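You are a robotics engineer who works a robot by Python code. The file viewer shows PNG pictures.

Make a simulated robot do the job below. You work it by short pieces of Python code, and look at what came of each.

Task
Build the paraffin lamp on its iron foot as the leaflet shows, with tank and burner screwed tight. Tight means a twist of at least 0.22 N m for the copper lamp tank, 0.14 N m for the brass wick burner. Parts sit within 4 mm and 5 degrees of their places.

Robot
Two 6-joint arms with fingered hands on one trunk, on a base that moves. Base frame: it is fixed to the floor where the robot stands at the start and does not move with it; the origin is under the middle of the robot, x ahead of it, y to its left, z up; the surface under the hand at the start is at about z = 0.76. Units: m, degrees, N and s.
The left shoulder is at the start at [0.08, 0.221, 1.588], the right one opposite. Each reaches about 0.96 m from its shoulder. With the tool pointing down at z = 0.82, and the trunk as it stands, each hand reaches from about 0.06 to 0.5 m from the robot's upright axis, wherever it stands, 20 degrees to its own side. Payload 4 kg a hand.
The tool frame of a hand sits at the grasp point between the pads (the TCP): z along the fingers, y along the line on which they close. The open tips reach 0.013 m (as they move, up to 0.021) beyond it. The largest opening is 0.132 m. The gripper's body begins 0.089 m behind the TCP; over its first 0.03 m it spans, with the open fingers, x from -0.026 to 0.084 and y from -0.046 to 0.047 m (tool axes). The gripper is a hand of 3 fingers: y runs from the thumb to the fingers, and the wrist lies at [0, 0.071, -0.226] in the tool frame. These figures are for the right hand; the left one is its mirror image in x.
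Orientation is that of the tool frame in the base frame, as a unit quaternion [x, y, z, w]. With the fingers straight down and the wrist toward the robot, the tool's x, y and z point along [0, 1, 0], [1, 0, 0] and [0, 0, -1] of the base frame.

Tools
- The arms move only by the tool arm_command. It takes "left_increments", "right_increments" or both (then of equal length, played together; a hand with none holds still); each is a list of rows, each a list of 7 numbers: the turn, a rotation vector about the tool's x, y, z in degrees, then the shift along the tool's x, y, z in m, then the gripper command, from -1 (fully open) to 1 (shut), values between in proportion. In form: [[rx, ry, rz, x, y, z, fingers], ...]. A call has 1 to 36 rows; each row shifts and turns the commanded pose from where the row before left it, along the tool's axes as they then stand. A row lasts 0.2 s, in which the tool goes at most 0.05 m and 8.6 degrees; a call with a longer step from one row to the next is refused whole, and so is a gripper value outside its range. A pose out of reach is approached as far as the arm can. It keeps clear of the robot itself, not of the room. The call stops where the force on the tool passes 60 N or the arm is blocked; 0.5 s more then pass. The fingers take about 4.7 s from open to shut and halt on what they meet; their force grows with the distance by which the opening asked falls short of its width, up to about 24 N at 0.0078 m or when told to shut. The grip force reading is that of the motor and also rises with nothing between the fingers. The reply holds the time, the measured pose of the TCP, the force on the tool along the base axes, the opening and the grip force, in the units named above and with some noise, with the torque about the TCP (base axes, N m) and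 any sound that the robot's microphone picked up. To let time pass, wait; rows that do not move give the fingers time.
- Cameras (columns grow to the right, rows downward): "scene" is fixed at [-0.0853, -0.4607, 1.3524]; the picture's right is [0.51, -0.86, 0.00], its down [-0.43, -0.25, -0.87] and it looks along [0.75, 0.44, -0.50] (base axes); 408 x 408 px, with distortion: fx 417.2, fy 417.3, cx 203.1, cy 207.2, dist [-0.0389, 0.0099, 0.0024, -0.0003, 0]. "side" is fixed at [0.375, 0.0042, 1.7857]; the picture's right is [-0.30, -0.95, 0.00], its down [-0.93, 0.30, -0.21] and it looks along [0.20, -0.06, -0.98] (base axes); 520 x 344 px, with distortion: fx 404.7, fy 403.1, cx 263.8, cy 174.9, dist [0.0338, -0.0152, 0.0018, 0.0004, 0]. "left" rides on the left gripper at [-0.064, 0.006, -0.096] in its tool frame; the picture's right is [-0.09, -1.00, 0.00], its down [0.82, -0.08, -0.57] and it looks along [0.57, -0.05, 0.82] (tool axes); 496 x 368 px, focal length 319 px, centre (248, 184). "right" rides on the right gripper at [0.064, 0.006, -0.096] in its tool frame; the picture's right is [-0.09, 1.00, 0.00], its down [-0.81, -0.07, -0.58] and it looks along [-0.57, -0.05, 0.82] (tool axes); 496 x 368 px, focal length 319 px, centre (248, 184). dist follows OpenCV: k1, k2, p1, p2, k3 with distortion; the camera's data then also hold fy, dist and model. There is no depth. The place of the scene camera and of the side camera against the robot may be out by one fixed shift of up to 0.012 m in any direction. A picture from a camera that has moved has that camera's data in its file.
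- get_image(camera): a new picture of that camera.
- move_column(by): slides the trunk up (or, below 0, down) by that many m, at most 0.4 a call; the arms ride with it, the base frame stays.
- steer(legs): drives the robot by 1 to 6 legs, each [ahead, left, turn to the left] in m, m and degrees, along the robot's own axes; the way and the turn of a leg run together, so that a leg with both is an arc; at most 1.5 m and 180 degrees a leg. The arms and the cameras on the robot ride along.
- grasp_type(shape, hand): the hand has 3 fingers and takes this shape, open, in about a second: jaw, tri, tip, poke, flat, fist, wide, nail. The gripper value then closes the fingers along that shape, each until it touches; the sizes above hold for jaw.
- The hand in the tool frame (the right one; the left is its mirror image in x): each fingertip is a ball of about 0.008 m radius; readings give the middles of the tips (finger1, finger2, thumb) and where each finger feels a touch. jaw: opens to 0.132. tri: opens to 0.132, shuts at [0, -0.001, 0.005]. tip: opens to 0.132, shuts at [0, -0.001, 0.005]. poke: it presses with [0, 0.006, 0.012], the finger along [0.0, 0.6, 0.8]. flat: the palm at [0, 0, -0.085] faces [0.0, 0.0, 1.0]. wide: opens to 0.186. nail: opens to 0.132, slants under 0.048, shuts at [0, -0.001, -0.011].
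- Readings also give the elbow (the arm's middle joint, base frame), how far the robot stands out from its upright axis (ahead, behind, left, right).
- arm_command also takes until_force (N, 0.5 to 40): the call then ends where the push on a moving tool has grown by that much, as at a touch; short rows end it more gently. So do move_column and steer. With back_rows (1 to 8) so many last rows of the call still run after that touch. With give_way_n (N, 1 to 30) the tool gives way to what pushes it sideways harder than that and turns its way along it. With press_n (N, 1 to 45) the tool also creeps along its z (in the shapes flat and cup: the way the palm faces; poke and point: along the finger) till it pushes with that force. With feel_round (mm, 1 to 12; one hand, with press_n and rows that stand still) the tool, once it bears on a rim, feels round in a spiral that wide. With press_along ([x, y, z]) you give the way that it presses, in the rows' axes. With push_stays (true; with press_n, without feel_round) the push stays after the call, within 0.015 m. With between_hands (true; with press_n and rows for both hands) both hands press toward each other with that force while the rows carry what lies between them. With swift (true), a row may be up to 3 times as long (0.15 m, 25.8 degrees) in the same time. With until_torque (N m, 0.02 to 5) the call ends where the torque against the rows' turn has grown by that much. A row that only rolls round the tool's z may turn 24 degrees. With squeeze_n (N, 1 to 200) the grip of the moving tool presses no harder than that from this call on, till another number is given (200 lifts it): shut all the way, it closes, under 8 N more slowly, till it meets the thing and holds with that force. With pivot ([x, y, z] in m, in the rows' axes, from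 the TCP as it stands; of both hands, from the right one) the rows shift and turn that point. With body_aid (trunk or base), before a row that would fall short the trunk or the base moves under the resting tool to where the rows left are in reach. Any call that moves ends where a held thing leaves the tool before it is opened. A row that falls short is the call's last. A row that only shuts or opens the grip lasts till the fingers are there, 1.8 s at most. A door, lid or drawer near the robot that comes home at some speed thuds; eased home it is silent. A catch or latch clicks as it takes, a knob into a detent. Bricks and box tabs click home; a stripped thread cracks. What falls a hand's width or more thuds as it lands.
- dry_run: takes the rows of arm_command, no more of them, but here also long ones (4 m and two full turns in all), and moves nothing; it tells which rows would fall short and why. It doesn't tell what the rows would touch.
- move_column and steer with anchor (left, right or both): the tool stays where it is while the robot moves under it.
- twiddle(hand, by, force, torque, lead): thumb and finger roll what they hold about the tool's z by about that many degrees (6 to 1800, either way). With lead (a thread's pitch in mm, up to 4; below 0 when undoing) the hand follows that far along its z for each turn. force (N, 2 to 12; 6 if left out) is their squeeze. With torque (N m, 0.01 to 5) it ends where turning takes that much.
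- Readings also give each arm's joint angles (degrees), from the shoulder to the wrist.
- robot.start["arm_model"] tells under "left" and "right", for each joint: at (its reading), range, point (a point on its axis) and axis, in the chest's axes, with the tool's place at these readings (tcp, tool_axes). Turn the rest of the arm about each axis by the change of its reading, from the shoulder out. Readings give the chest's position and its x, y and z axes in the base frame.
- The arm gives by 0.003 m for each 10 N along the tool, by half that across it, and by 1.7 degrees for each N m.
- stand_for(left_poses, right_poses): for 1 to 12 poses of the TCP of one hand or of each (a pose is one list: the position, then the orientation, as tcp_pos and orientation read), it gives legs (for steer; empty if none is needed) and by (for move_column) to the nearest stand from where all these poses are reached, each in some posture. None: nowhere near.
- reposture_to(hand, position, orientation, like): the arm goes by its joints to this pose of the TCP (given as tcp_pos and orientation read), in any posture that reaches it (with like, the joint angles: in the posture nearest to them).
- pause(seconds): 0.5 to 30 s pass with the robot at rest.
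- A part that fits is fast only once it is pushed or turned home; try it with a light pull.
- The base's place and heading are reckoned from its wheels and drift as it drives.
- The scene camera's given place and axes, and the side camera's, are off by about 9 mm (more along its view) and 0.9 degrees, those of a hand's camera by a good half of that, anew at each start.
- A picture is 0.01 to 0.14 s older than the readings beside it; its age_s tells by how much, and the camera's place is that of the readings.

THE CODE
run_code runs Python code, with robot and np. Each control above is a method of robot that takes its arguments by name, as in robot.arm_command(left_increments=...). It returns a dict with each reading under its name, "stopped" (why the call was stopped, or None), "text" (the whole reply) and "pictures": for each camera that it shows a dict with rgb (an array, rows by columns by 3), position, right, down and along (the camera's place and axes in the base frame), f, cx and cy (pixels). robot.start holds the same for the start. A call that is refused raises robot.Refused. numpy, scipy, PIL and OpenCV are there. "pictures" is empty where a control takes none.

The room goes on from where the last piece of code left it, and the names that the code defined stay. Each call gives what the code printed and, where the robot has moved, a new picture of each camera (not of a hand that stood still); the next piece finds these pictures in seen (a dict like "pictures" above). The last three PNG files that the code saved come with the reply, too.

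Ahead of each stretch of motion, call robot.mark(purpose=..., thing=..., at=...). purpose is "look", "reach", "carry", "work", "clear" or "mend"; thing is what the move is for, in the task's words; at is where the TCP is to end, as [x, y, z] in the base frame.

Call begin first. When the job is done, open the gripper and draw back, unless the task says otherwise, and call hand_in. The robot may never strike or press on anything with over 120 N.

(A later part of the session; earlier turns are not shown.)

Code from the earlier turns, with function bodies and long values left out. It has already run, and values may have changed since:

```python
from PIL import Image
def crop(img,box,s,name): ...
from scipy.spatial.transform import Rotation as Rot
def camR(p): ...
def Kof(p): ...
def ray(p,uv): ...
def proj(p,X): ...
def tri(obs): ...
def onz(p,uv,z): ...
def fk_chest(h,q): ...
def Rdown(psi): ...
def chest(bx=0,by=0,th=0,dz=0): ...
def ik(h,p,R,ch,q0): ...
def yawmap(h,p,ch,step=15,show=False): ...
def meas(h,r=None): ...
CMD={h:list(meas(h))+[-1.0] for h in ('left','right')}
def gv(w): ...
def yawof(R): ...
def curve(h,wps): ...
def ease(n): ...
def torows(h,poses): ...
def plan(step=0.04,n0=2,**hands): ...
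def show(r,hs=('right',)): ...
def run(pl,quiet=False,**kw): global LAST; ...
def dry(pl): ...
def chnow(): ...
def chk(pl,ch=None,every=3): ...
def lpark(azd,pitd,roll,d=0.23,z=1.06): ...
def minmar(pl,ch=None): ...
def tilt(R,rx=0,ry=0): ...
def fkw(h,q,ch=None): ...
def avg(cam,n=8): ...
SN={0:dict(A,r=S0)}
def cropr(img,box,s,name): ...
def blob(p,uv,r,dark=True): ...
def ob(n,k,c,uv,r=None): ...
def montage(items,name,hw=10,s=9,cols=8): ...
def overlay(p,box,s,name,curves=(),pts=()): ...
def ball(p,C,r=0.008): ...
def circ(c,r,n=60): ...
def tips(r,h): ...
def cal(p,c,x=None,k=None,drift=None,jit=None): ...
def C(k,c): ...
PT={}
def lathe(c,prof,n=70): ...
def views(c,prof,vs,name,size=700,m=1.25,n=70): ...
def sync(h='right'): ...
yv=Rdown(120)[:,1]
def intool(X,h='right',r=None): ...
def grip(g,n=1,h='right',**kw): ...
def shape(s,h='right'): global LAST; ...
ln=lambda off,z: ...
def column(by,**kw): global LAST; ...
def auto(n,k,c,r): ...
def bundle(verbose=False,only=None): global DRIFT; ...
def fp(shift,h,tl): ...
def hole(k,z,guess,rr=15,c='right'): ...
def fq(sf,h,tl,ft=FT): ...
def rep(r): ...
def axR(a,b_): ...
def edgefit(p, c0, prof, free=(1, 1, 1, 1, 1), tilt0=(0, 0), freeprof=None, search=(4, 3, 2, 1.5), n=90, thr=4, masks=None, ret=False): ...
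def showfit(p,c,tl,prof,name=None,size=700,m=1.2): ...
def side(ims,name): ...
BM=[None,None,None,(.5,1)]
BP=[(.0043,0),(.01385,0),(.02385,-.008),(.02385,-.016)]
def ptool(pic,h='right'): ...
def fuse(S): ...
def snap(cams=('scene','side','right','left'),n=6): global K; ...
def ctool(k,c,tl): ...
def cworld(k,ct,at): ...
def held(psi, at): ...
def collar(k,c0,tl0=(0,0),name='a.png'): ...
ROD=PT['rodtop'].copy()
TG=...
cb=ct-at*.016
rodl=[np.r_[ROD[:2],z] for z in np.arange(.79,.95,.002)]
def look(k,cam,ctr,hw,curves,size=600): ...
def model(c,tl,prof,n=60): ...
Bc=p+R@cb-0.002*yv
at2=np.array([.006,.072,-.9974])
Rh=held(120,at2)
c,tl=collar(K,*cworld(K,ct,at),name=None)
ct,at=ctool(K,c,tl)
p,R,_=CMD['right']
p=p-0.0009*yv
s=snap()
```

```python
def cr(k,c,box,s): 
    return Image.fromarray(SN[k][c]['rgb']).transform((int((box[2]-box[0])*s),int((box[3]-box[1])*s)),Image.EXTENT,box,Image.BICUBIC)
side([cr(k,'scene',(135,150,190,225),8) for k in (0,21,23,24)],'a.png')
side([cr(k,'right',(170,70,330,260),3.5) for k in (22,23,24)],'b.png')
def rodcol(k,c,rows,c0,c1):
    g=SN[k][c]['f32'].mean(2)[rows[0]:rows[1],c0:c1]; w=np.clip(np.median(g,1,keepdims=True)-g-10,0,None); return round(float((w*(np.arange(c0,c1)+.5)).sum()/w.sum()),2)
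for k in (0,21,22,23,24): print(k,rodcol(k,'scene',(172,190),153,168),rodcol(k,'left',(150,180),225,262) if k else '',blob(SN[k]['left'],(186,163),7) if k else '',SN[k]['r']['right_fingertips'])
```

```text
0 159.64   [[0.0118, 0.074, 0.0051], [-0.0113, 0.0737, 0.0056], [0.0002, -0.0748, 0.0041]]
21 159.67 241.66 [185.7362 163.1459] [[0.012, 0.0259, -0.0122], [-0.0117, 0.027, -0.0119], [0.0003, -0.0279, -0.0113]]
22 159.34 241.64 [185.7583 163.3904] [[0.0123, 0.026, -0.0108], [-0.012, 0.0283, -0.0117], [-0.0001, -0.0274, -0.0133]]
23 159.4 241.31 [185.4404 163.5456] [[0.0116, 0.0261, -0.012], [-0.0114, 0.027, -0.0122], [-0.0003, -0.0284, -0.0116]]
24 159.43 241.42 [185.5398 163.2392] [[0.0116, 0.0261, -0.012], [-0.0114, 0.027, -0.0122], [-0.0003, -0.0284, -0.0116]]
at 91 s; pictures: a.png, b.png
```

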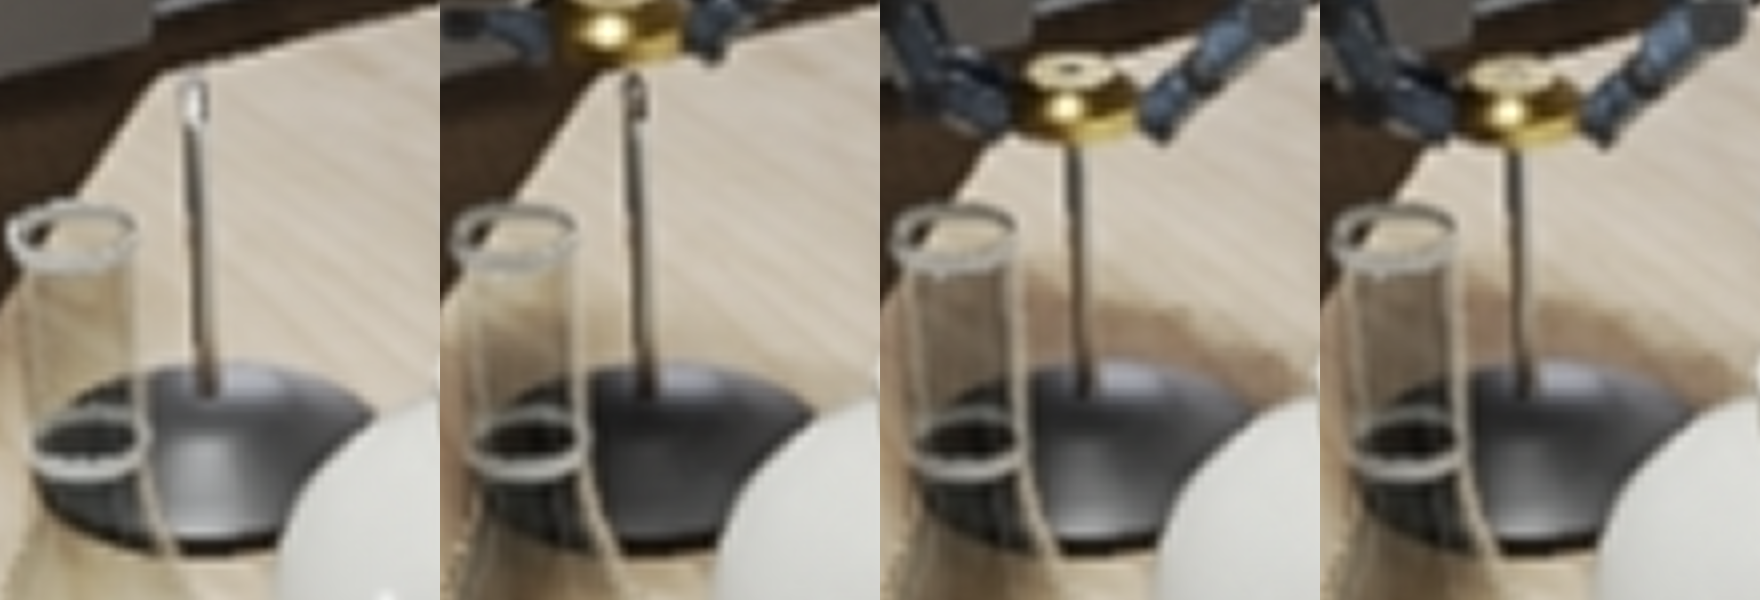

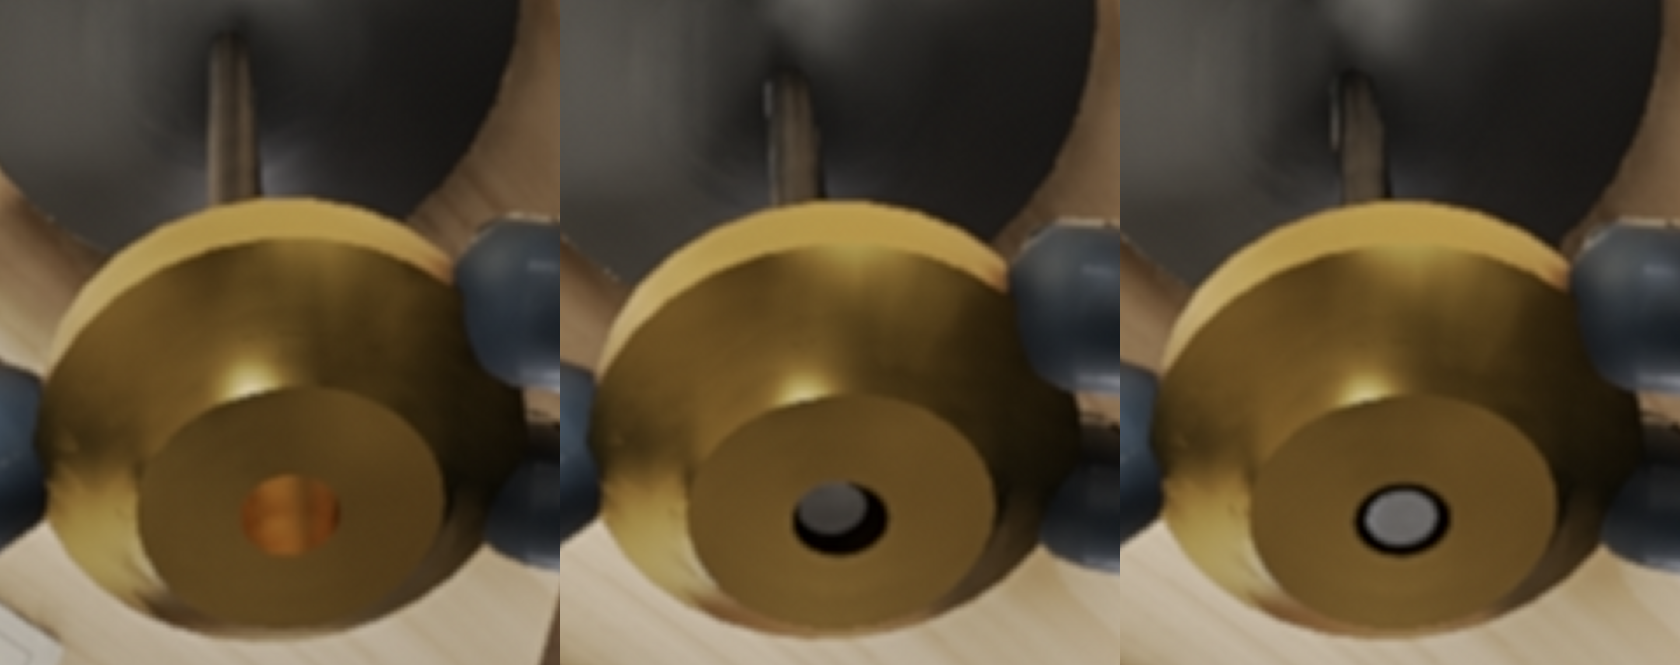

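```python
p,R,_=CMD['right']
r=run(plan(step=.005,right=[(np.r_[p[:2],.830],R)]),until_force=9)
s=snap()
side([look(K,cam,ROD-[0,0,.05],.09,[rodl]) for cam in ('left','scene')]+[Image.fromarray(s['right']['rgb'])],'a.png')
```

```text
right pos [0.7339 0.1503 0.8308] yaw 119.9 z [-0.0368  0.0605 -0.9975] w 0.038 grip 13.9 F [-0.5, 0.2, -1.8] M [0.01, 0.02, 0.01]
t 94.0 stopped None {'right_touch': [[0.0071, 0.0212, -0.0121], [-0.0096, 0.022, -0.0112], [-0.0001, -0.0209, -0.0117]], "right joints allow a turn about the tool's z of": [0.0, -80.0]}
snap 25 pos [0.7345 0.1502 0.8317] meas-cmd mm [0.5 0.5 1.7] [ 0.39 -0.41  0.06]
at 94 s; pictures: scene, right, side, a.png
```

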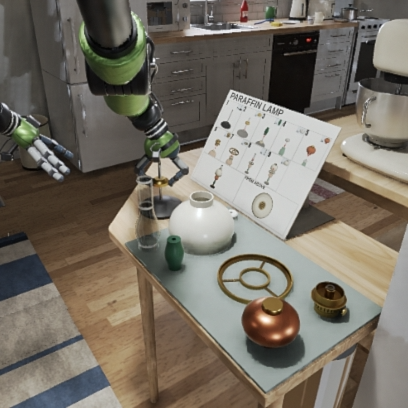

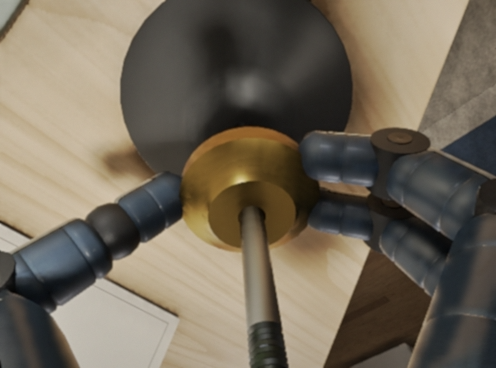

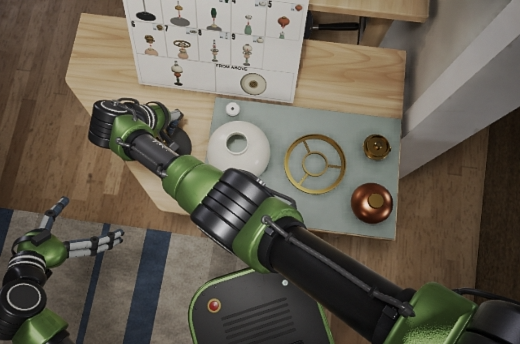

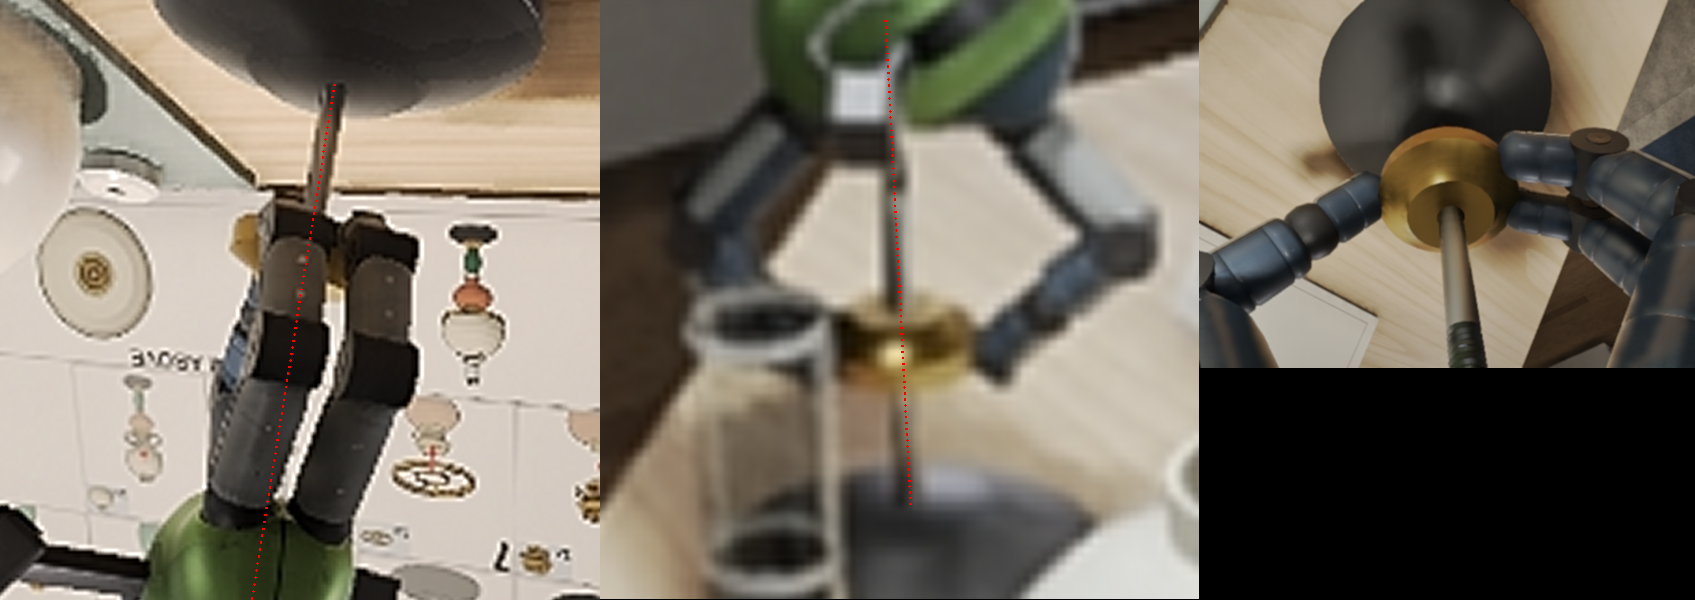

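```python
robot.mark(purpose='clear',thing='brass collar',at=[0.734,0.150,0.94])
r=grip(gv(.058),1)
G=PT['green'].copy(); p,R,_=CMD['right']
pl=plan(right=[(np.r_[p[:2],.935],R),((.70,.115,.975),122),((.56,-.012,.975),135),((G[0],G[1],.93),133),((G[0],G[1],.868),130)]); print(minmar(pl)); dry(pl)
s=snap(('left','right'));side([Image.fromarray(s['left']['rgb']),Image.fromarray(s['right']['rgb'])],'a.png')
```

```text
right pos [0.7338 0.1503 0.831 ] yaw 120.0 z [-0.0369  0.0605 -0.9975] w 0.058 grip 0.1 F [0.2, 0.2, 0.9] M [-0.01, -0.02, 0.01]
t 95.2 stopped None {'left_mean force': [0.15, -0.11, 0.19], 'right_mean force': [-0.21, 0.01, -0.28], "right joints allow a turn about the tool's z of": [0.0, -80.0]}
[('right', 19, np.float64(8.6), np.float64(0.0001), array([ -33.,  -11.,    0.,  111.,  -40.,  -93., -102.]))]
every row is in reach
right fingertips at the last pose, as now bent (base frame): [[0.494, -0.01, 0.872], [0.512, 0.005, 0.872], [0.552, -0.06, 0.873]]
snap 26 pos [0.7345 0.1502 0.8319] meas-cmd mm [0.5 0.5 1.9] [ 0.39 -0.41  0.14]
at 95 s; pictures: scene, right, side, a.png
```

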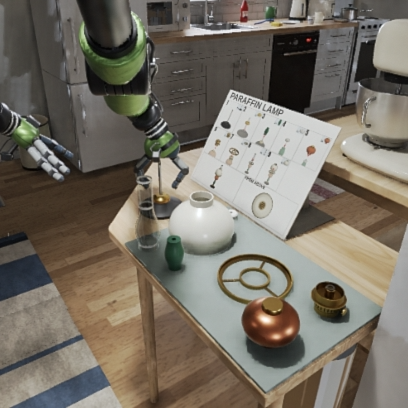

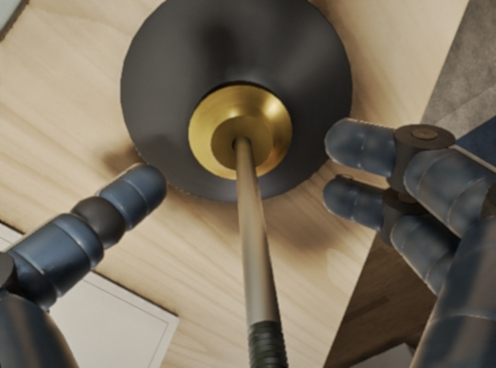

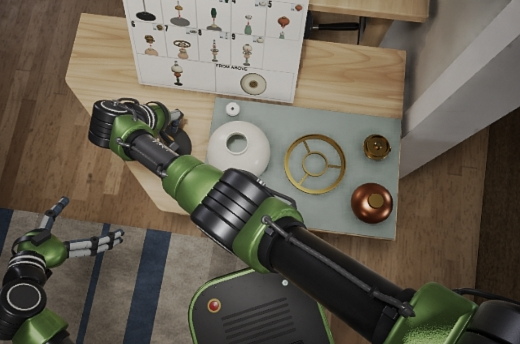

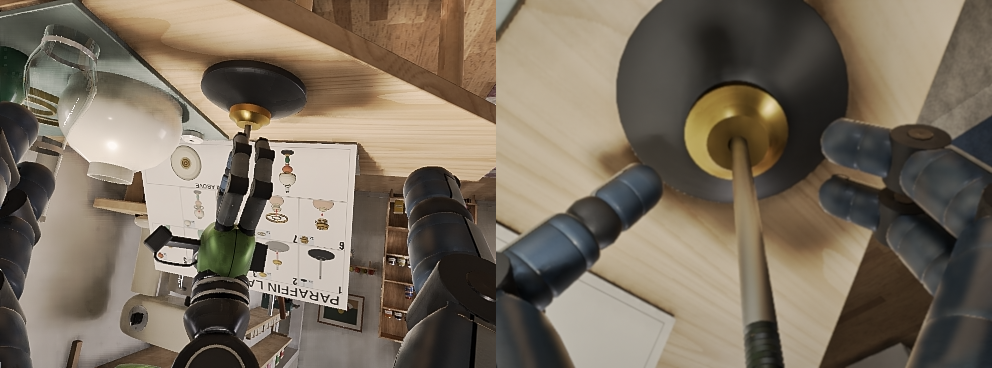

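```python
robot.mark(purpose='reach',thing='green stem',at=[float(G[0]),float(G[1]),0.792])
r=run(pl)
s=snap()
GP=[(.0043,0),(.015,0)]
o=edgefit(C(K,'right'),G,GP,free=(1,1,0,0,0),freeprof=[(1,0),(1,0)],search=(8,5,3,2)); print(o)
views(o[0],[(.0145,.7675),(.0205,.797),(.021,.805),(.0205,.813),(.015,.8435)],[(K,'right'),(1,'right'),(0,'scene')],'a.png',600)
```

```text
right pos [ 0.5285 -0.0314  0.8675] yaw 130.2 z [-0.0002  0.0063 -1.    ] w 0.058 grip 0.0 F [0.3, -0.1, -0.7] M [0.01, 0.01, 0.04]
t 99.5 stopped None {"right joints allow a turn about the tool's z of": [30.0, -60.0]}
snap 27 pos [ 0.5287 -0.0311  0.8672] meas-cmd mm [ 1.2 -0.4 -0.8] [ 0.36 -0.02  0.23]
(array([ 0.5283, -0.0318,  0.8435]), array([0., 0.]), array([[0.0043, 0.    ],
       [0.0147, 0.    ]]), (174, 0.09))
at 99 s; pictures: scene, right, side, a.png
```

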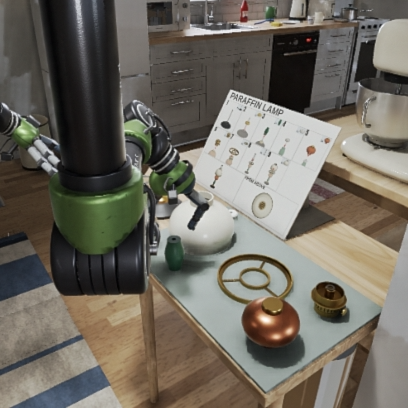

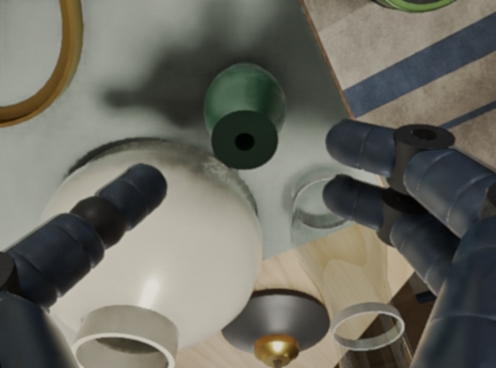

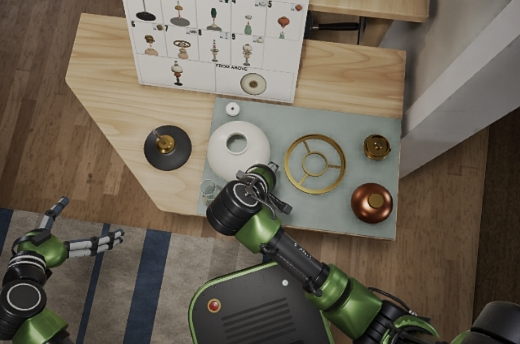

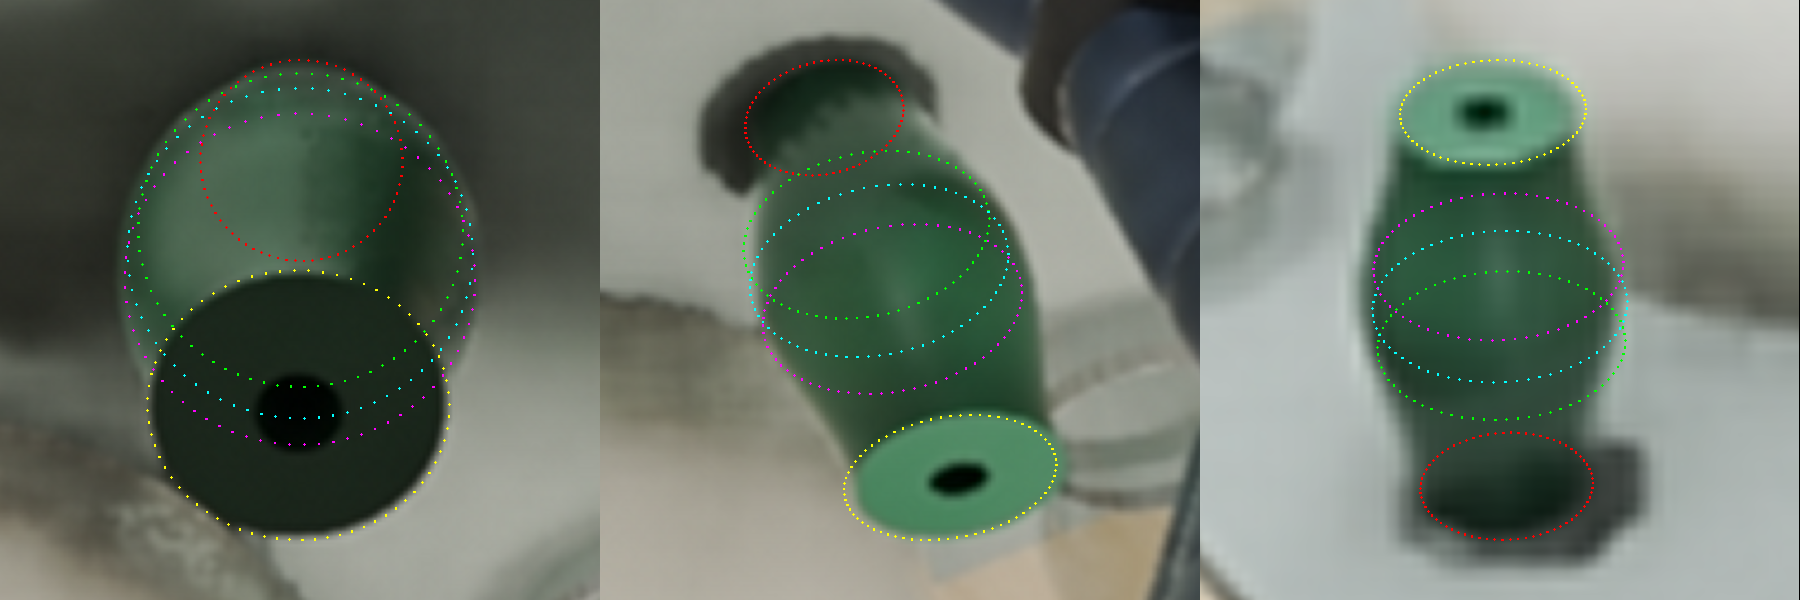

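```python
def off(): return meas('right',SN[K]['r'])[0]-SN[K]['cmd'][0]
Rg=Rdown(130); HC=np.array([-.0006,.001,0])
t=np.r_[o[0][:2],.7945]-off()*[1,1,0]-Rg@HC
r=run(plan(step=.02,right=[(t+[0,0,.04],130,gv(.055)),(t,130,gv(.051))]))
r=grip(1,2,squeeze_n=10); print(r['right_fingertips'])
s=snap(('scene','right'))
GP=[(.0043,0),(.0147,0)]
def RC(k=None): return cal(SN[K if k is None else k]['right'],'right')
o=edgefit(RC(),o[0],GP,search=(10,6,3,2),thr=1.5); print(o)
GM=[(.0147,0),(.0213,-.036),(.0143,-.075)]
side([showfit(RC(),o[0],(0,0),GM),showfit(C(K,'scene'),o[0],(0,0),GM)],'a.png')
```

```text
right pos [ 0.5283 -0.0326  0.7948] yaw 130.2 z [-0.0002  0.0063 -1.    ] w 0.0515 grip 0.2 F [0.2, -0.8, 0.0] M [-0.01, 0.02, 0.01]
t 101.6 stopped None {"right joints allow a turn about the tool's z of": [50.0, -60.0]}
right pos [ 0.5275 -0.0327  0.7933] yaw 130.2 z [-0.0002  0.0063 -1.    ] w 0.0366 grip 10.4 F [0.2, -0.1, -0.2] M [-0.02, 0.0, 0.02]
t 103.0 stopped None {'left_mean force': [0.01, -0.21, 0.2], 'right_mean force': [-0.16, 0.2, 0.11], 'right_touch': [[0.0083, 0.0208, -0.0107], [-0.0078, 0.0214, -0.011], [-0.0001, -0.02, -0.0121]], "right joints allow a turn about the tool's z of": [50.0, -60.0]}
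[[0.0123, 0.0264, -0.0111], [-0.0128, 0.0256, -0.0107], [-0.0002, -0.0258, -0.0125]]
snap 28 pos [ 0.5284 -0.0325  0.7939] meas-cmd mm [ 1.2  0.  -0.6] [ 0.4  -0.03  0.22]
(array([ 0.5277, -0.0322,  0.844 ]), array([-0.0042,  0.0001]), array([[0.0043, 0.    ],
       [0.0147, 0.    ]]), (178, 0.12))
at 103 s; pictures: scene, right, side, a.png
```

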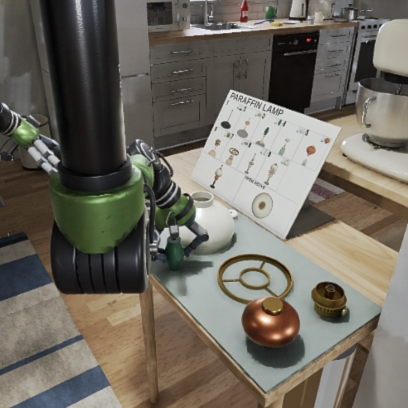

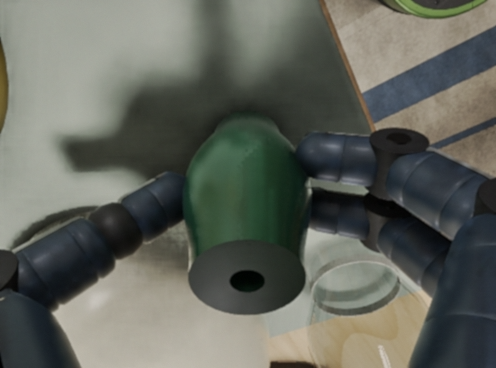

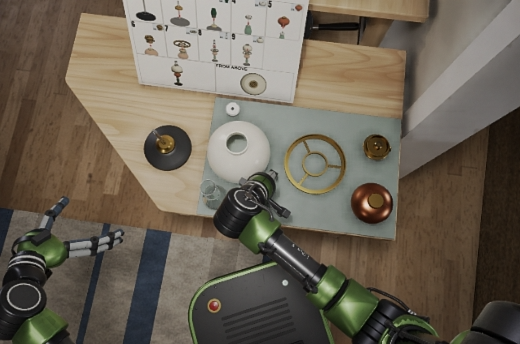

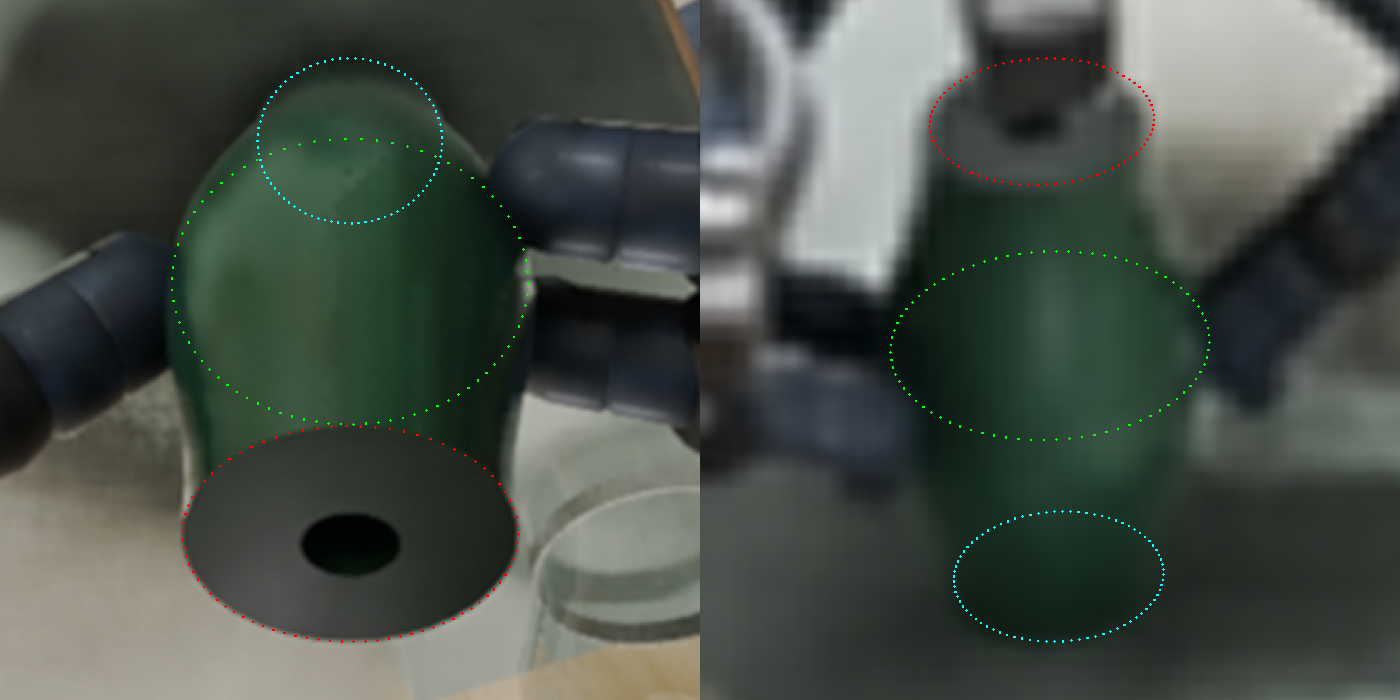

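```python
ct,at=ctool(K,o[0],(0,0)); print(ct,at); cb=ct-at*.0765
RODR=np.array([.7348,.1512,.9093]); Rh=held(120,at)
robot.mark(purpose='carry',thing='green stem',at=[.7348,.1512,0.834])
p=CMD['right'][0]; T=RODR-Rh@cb-[.0005,0,0]
pl=plan(right=[(p+[0,0,.13],130),((.56,-.012,.992),130),((.70,.118,.992),Rh),(T+[0,0,.03],Rh),(T+[0,0,.006],Rh)]); print(minmar(pl))
r=run(pl)
s=snap()
c,tl=cworld(K,ct,at); o=edgefit(RC(),c,GP,tilt0=tl,search=(6,3,2),thr=1.5); print(o)
GM=[(.0147,0),(.0213,-.036),(.0135,-.0765)]
side([look(K,cam,ROD+[0,0,.025],.06,[rodl]+model(o[0],tl,GM),650) for cam in ('left','scene')]+[look(K,'right',ROD+[0,0,.025],.055,[rodl]+model(o[0],tl,GM),650)],'a.png')
```

```text
[ 0.0001  0.001  -0.0501] [-0.0049  0.005  -1.    ]
[('right', 18, np.float64(4.5), np.float64(0.0001), array([-37.,  36.,   0.,  60., -40., -99., -89.]))]
right pos [0.7327 0.153  0.9434] yaw 120.4 z [ 0.0026  0.0132 -0.9999] w 0.036 grip 10.3 F [0.3, 0.6, -2.5] M [0.02, 0.01, -0.02]
t 107.1 stopped None {'right_touch': [[0.0079, 0.0207, -0.0118], [-0.008, 0.0215, -0.0103], [-0.0004, -0.0197, -0.0114]], "right joints allow a turn about the tool's z of": [40.0, -80.0]}
snap 29 pos [0.7329 0.1521 0.9432] meas-cmd mm [-2.1  1.3  1.5] [ 0.41 -0.2   0.39]
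(array([0.7323, 0.1526, 0.9929]), array([0.0051, 0.0009]), array([[0.0043, 0.    ],
       [0.0147, 0.    ]]), (174, 0.12))
at 107 s; pictures: scene, right, side, a.png
```

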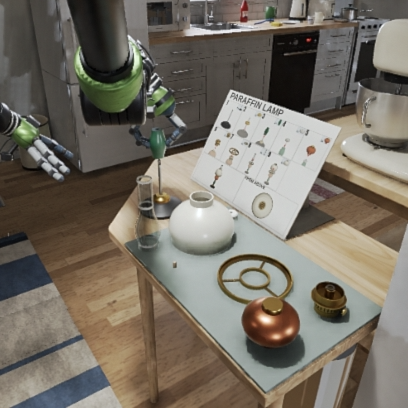

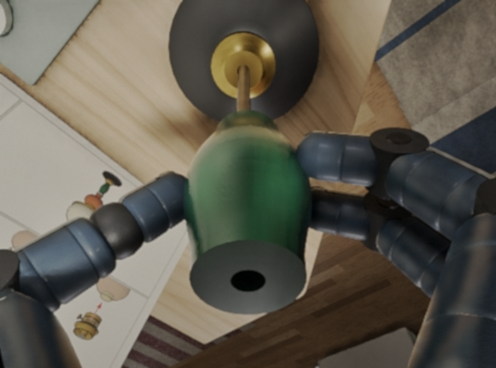

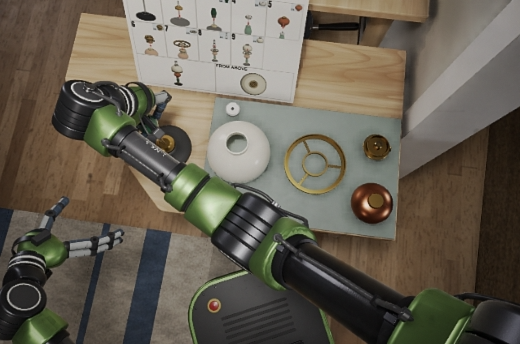

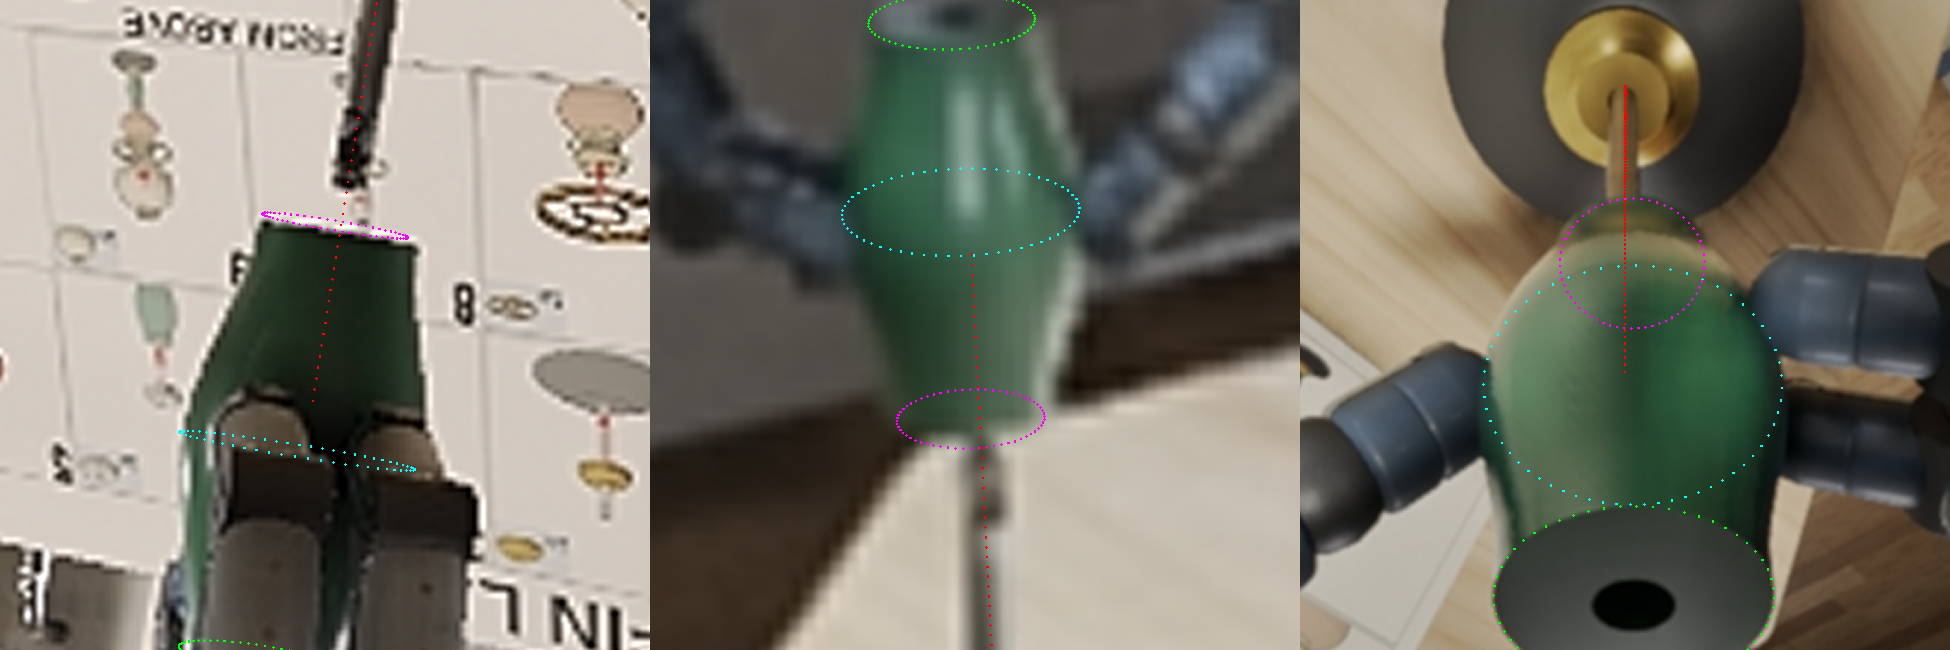

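```python
p,R,_=CMD['right']; Bc=p+R@cb+[.0013,-.0011,0]; R2=Rot.from_rotvec([-.005,0,0]).as_matrix()@R
r=run(plan(step=.003,right=[(Bc+[0,0,-.003]-R2@cb,R2),(Bc+[0,0,-.008]-R2@cb,R2),(Bc+[0,0,-.03]-R2@cb,R2)]),until_force=6)
s=snap()
c,tl=cworld(K,ct,at); o=edgefit(RC(),c,GP,tilt0=tl,search=(6,3,2),thr=1.5); print(o,ctool(K,*o[:2]))
side([look(K,cam,ROD+[0,0,.005],.06,[rodl]+model(o[0],tl,GM),650) for cam in ('left','right')],'a.png')
```

```text
right pos [0.733  0.1502 0.9139] yaw 120.4 z [ 0.0086  0.0065 -0.9999] w 0.0357 grip 9.6 F [0.1, -0.3, -1.1] M [-0.02, 0.0, -0.01]
t 110.8 stopped None {'right_touch': [[0.0086, 0.0204, -0.0111], [-0.008, 0.0211, -0.01], [0.0, -0.0202, -0.0113]], "right joints allow a turn about the tool's z of": [50.0, -80.0]}
snap 30 pos [0.7333 0.1494 0.914 ] meas-cmd mm [-3.  -0.4  2.2] [ 0.31 -0.43  0.38]
(array([0.7329, 0.1496, 0.9634]), array([0.003 , 0.0015]), array([[0.0043, 0.    ],
       [0.0147, 0.    ]]), (179, 0.1)) (array([-0.0003,  0.0004, -0.0495]), array([-0.0115, -0.0018, -0.9999]))
at 111 s; pictures: scene, right, side, a.png
```

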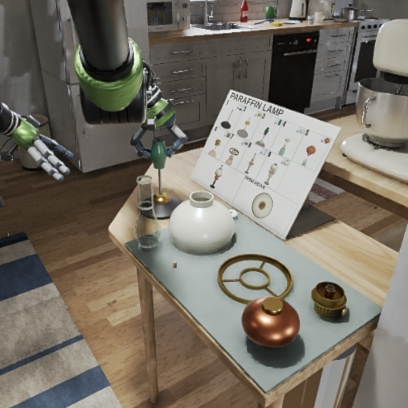

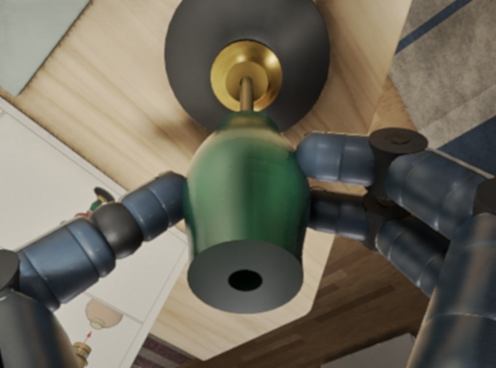

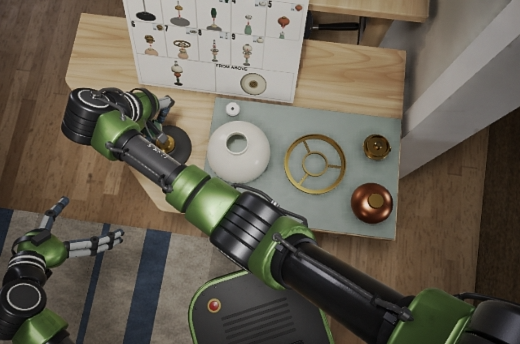

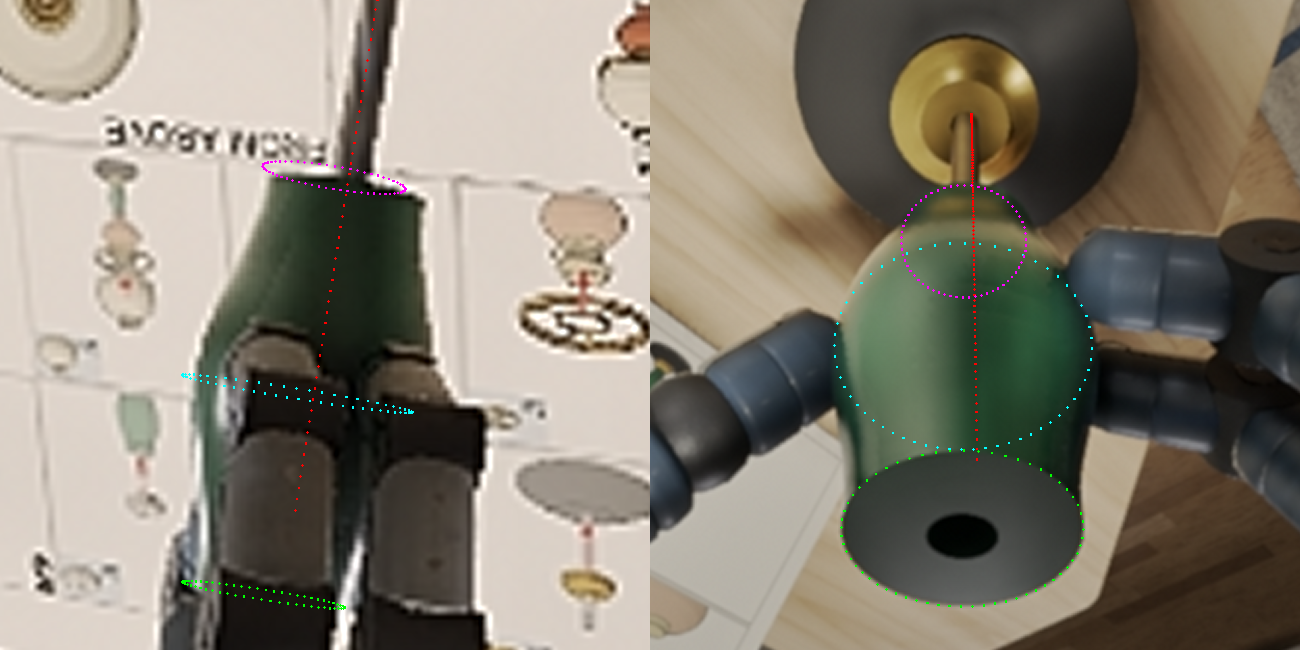

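```python
def Rz(a): return Rot.from_euler('z',a,degrees=True).as_matrix()
p,R,_=CMD['right']
pl=plan(step=.005,right=[(np.r_[p[:2],.838],Rz(6)@R)]); print(minmar(pl))
r=run(pl,until_force=9)
if not r['stopped']:
    r=run(plan(step=.0015,right=[(np.r_[p[:2],.826],Rz(6)@R)]),until_force=5)
s=snap()
side([look(K,cam,ROD+[0,0,-.06],.075,[rodl],650) for cam in ('left','right','scene')],'a.png')
```

```text
[('right', 17, np.float64(20.3), np.float64(0.0001), array([-37.,  39.,   0.,  38., -41., -80., -81.]))]
right pos [0.7338 0.1504 0.8398] yaw 126.1 z [ 0.0007  0.0044 -1.    ] w 0.0358 grip 9.7 F [-1.1, 0.9, -1.1] M [-0.03, -0.01, 0.02]
t 115.6 stopped None {'right_touch': [[0.0084, 0.0208, -0.0121], [-0.0083, 0.0211, -0.0106], [0.0003, -0.02, -0.0114]], "right joints allow a turn about the tool's z of": [10.0, -70.0]}
right pos [0.7353 0.1505 0.8322] yaw 126.1 z [ 0.0057  0.0082 -1.    ] w 0.0357 grip 10.3 F [-3.2, -0.5, 1.2] M [-0.05, -0.05, -0.01]
t 118.3 stopped stopped in row 11 (right hand): the force on the tool changed by as much as was asked; the commanded pose now lies on the row's line, as far along as the tool got {'right_touch': [[0.0093, 0.0209, -0.0123], [-0.0084, 0.0203, -0.0115], [-0.0014, -0.0197, -0.0119]], "right joints allow a turn about the tool's z of": [10.0, -70.0], 'stopped in row 11 (right hand)': "the force on the tool changed by as much as was asked; the commanded pose now lies on the row's line, as far along as the tool got"}
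snap 31 pos [0.7362 0.15   0.8316] meas-cmd mm [ 0.9 -0.5 -0.6] [-0.    0.02  0.02]
at 118 s; pictures: scene, right, side, a.png
```

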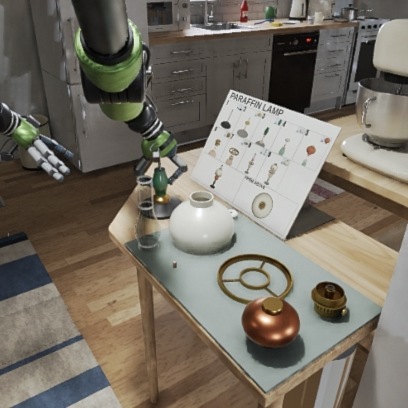

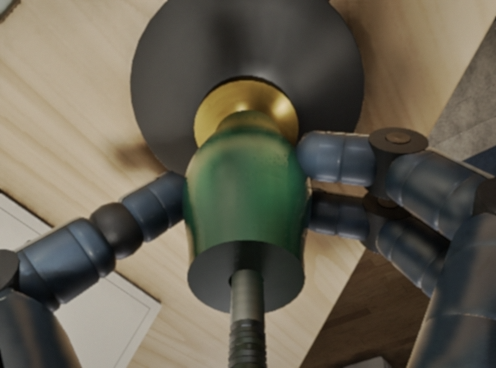

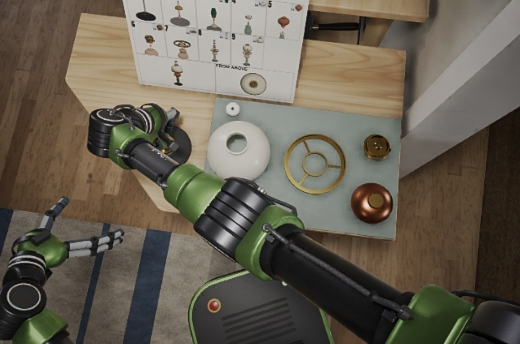

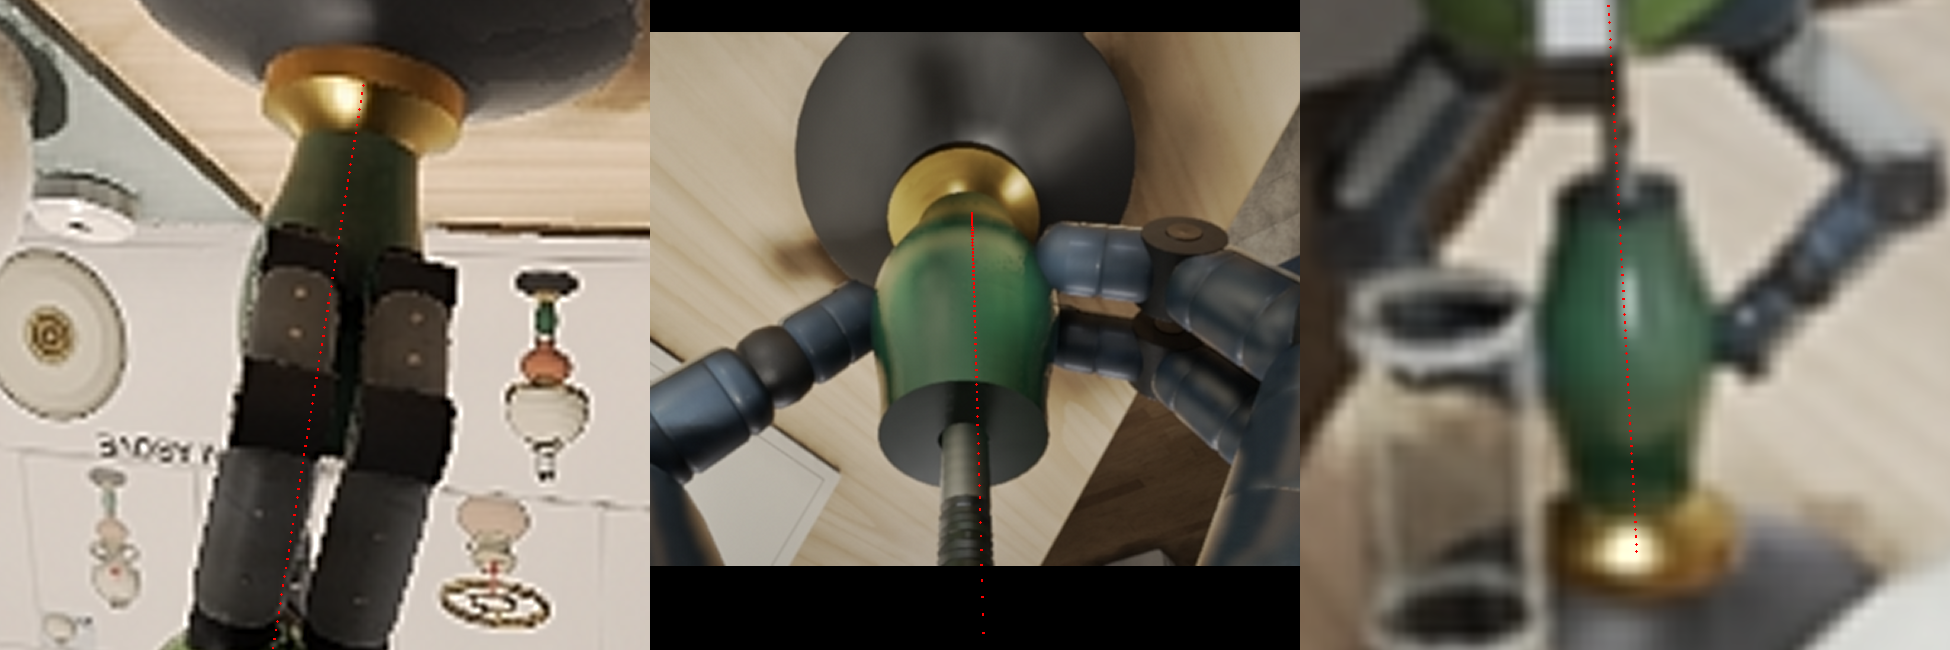

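```python
W=PT['white'].copy(); print(W,[PT[n] for n in ('lfBL','lfBR','lfTL','lfTR','matFL')])
views(W,[(.018,.7675),(.0185,.777),(.0145,.782)],[(26,'left'),(11,'left'),(1,'left')],'a.png',640,1.3,40)
SH=PT['shade'].copy()
SHP=[(.069,.7675),(.0775,.795),(.077,.815),(.068,.84),(.05,.858),(.0265,.867),(.0265,.8814),(.0235,.8814)]
views(SH,SHP,[(26,'left'),(0,'scene'),(27,'right')],'b.png',640,1.1,60)
side([cr(29,'right',(0,0,60,60),10),cr(21,'right',(0,40,60,100),10),cr(26,'left',(175,120,215,160),15)],'c.png')
```

```text
[ 0.7833 -0.0397  0.782 ] [array([0.9344, 0.1816, 0.7647]), array([ 0.7591, -0.2004,  0.7633]), array([1.069 , 0.1184, 1.026 ]), array([ 0.8931, -0.2635,  1.025 ]), array([ 0.8334, -0.0043,  0.7668])]
at 118 s; pictures: a.png, b.png, c.png
```

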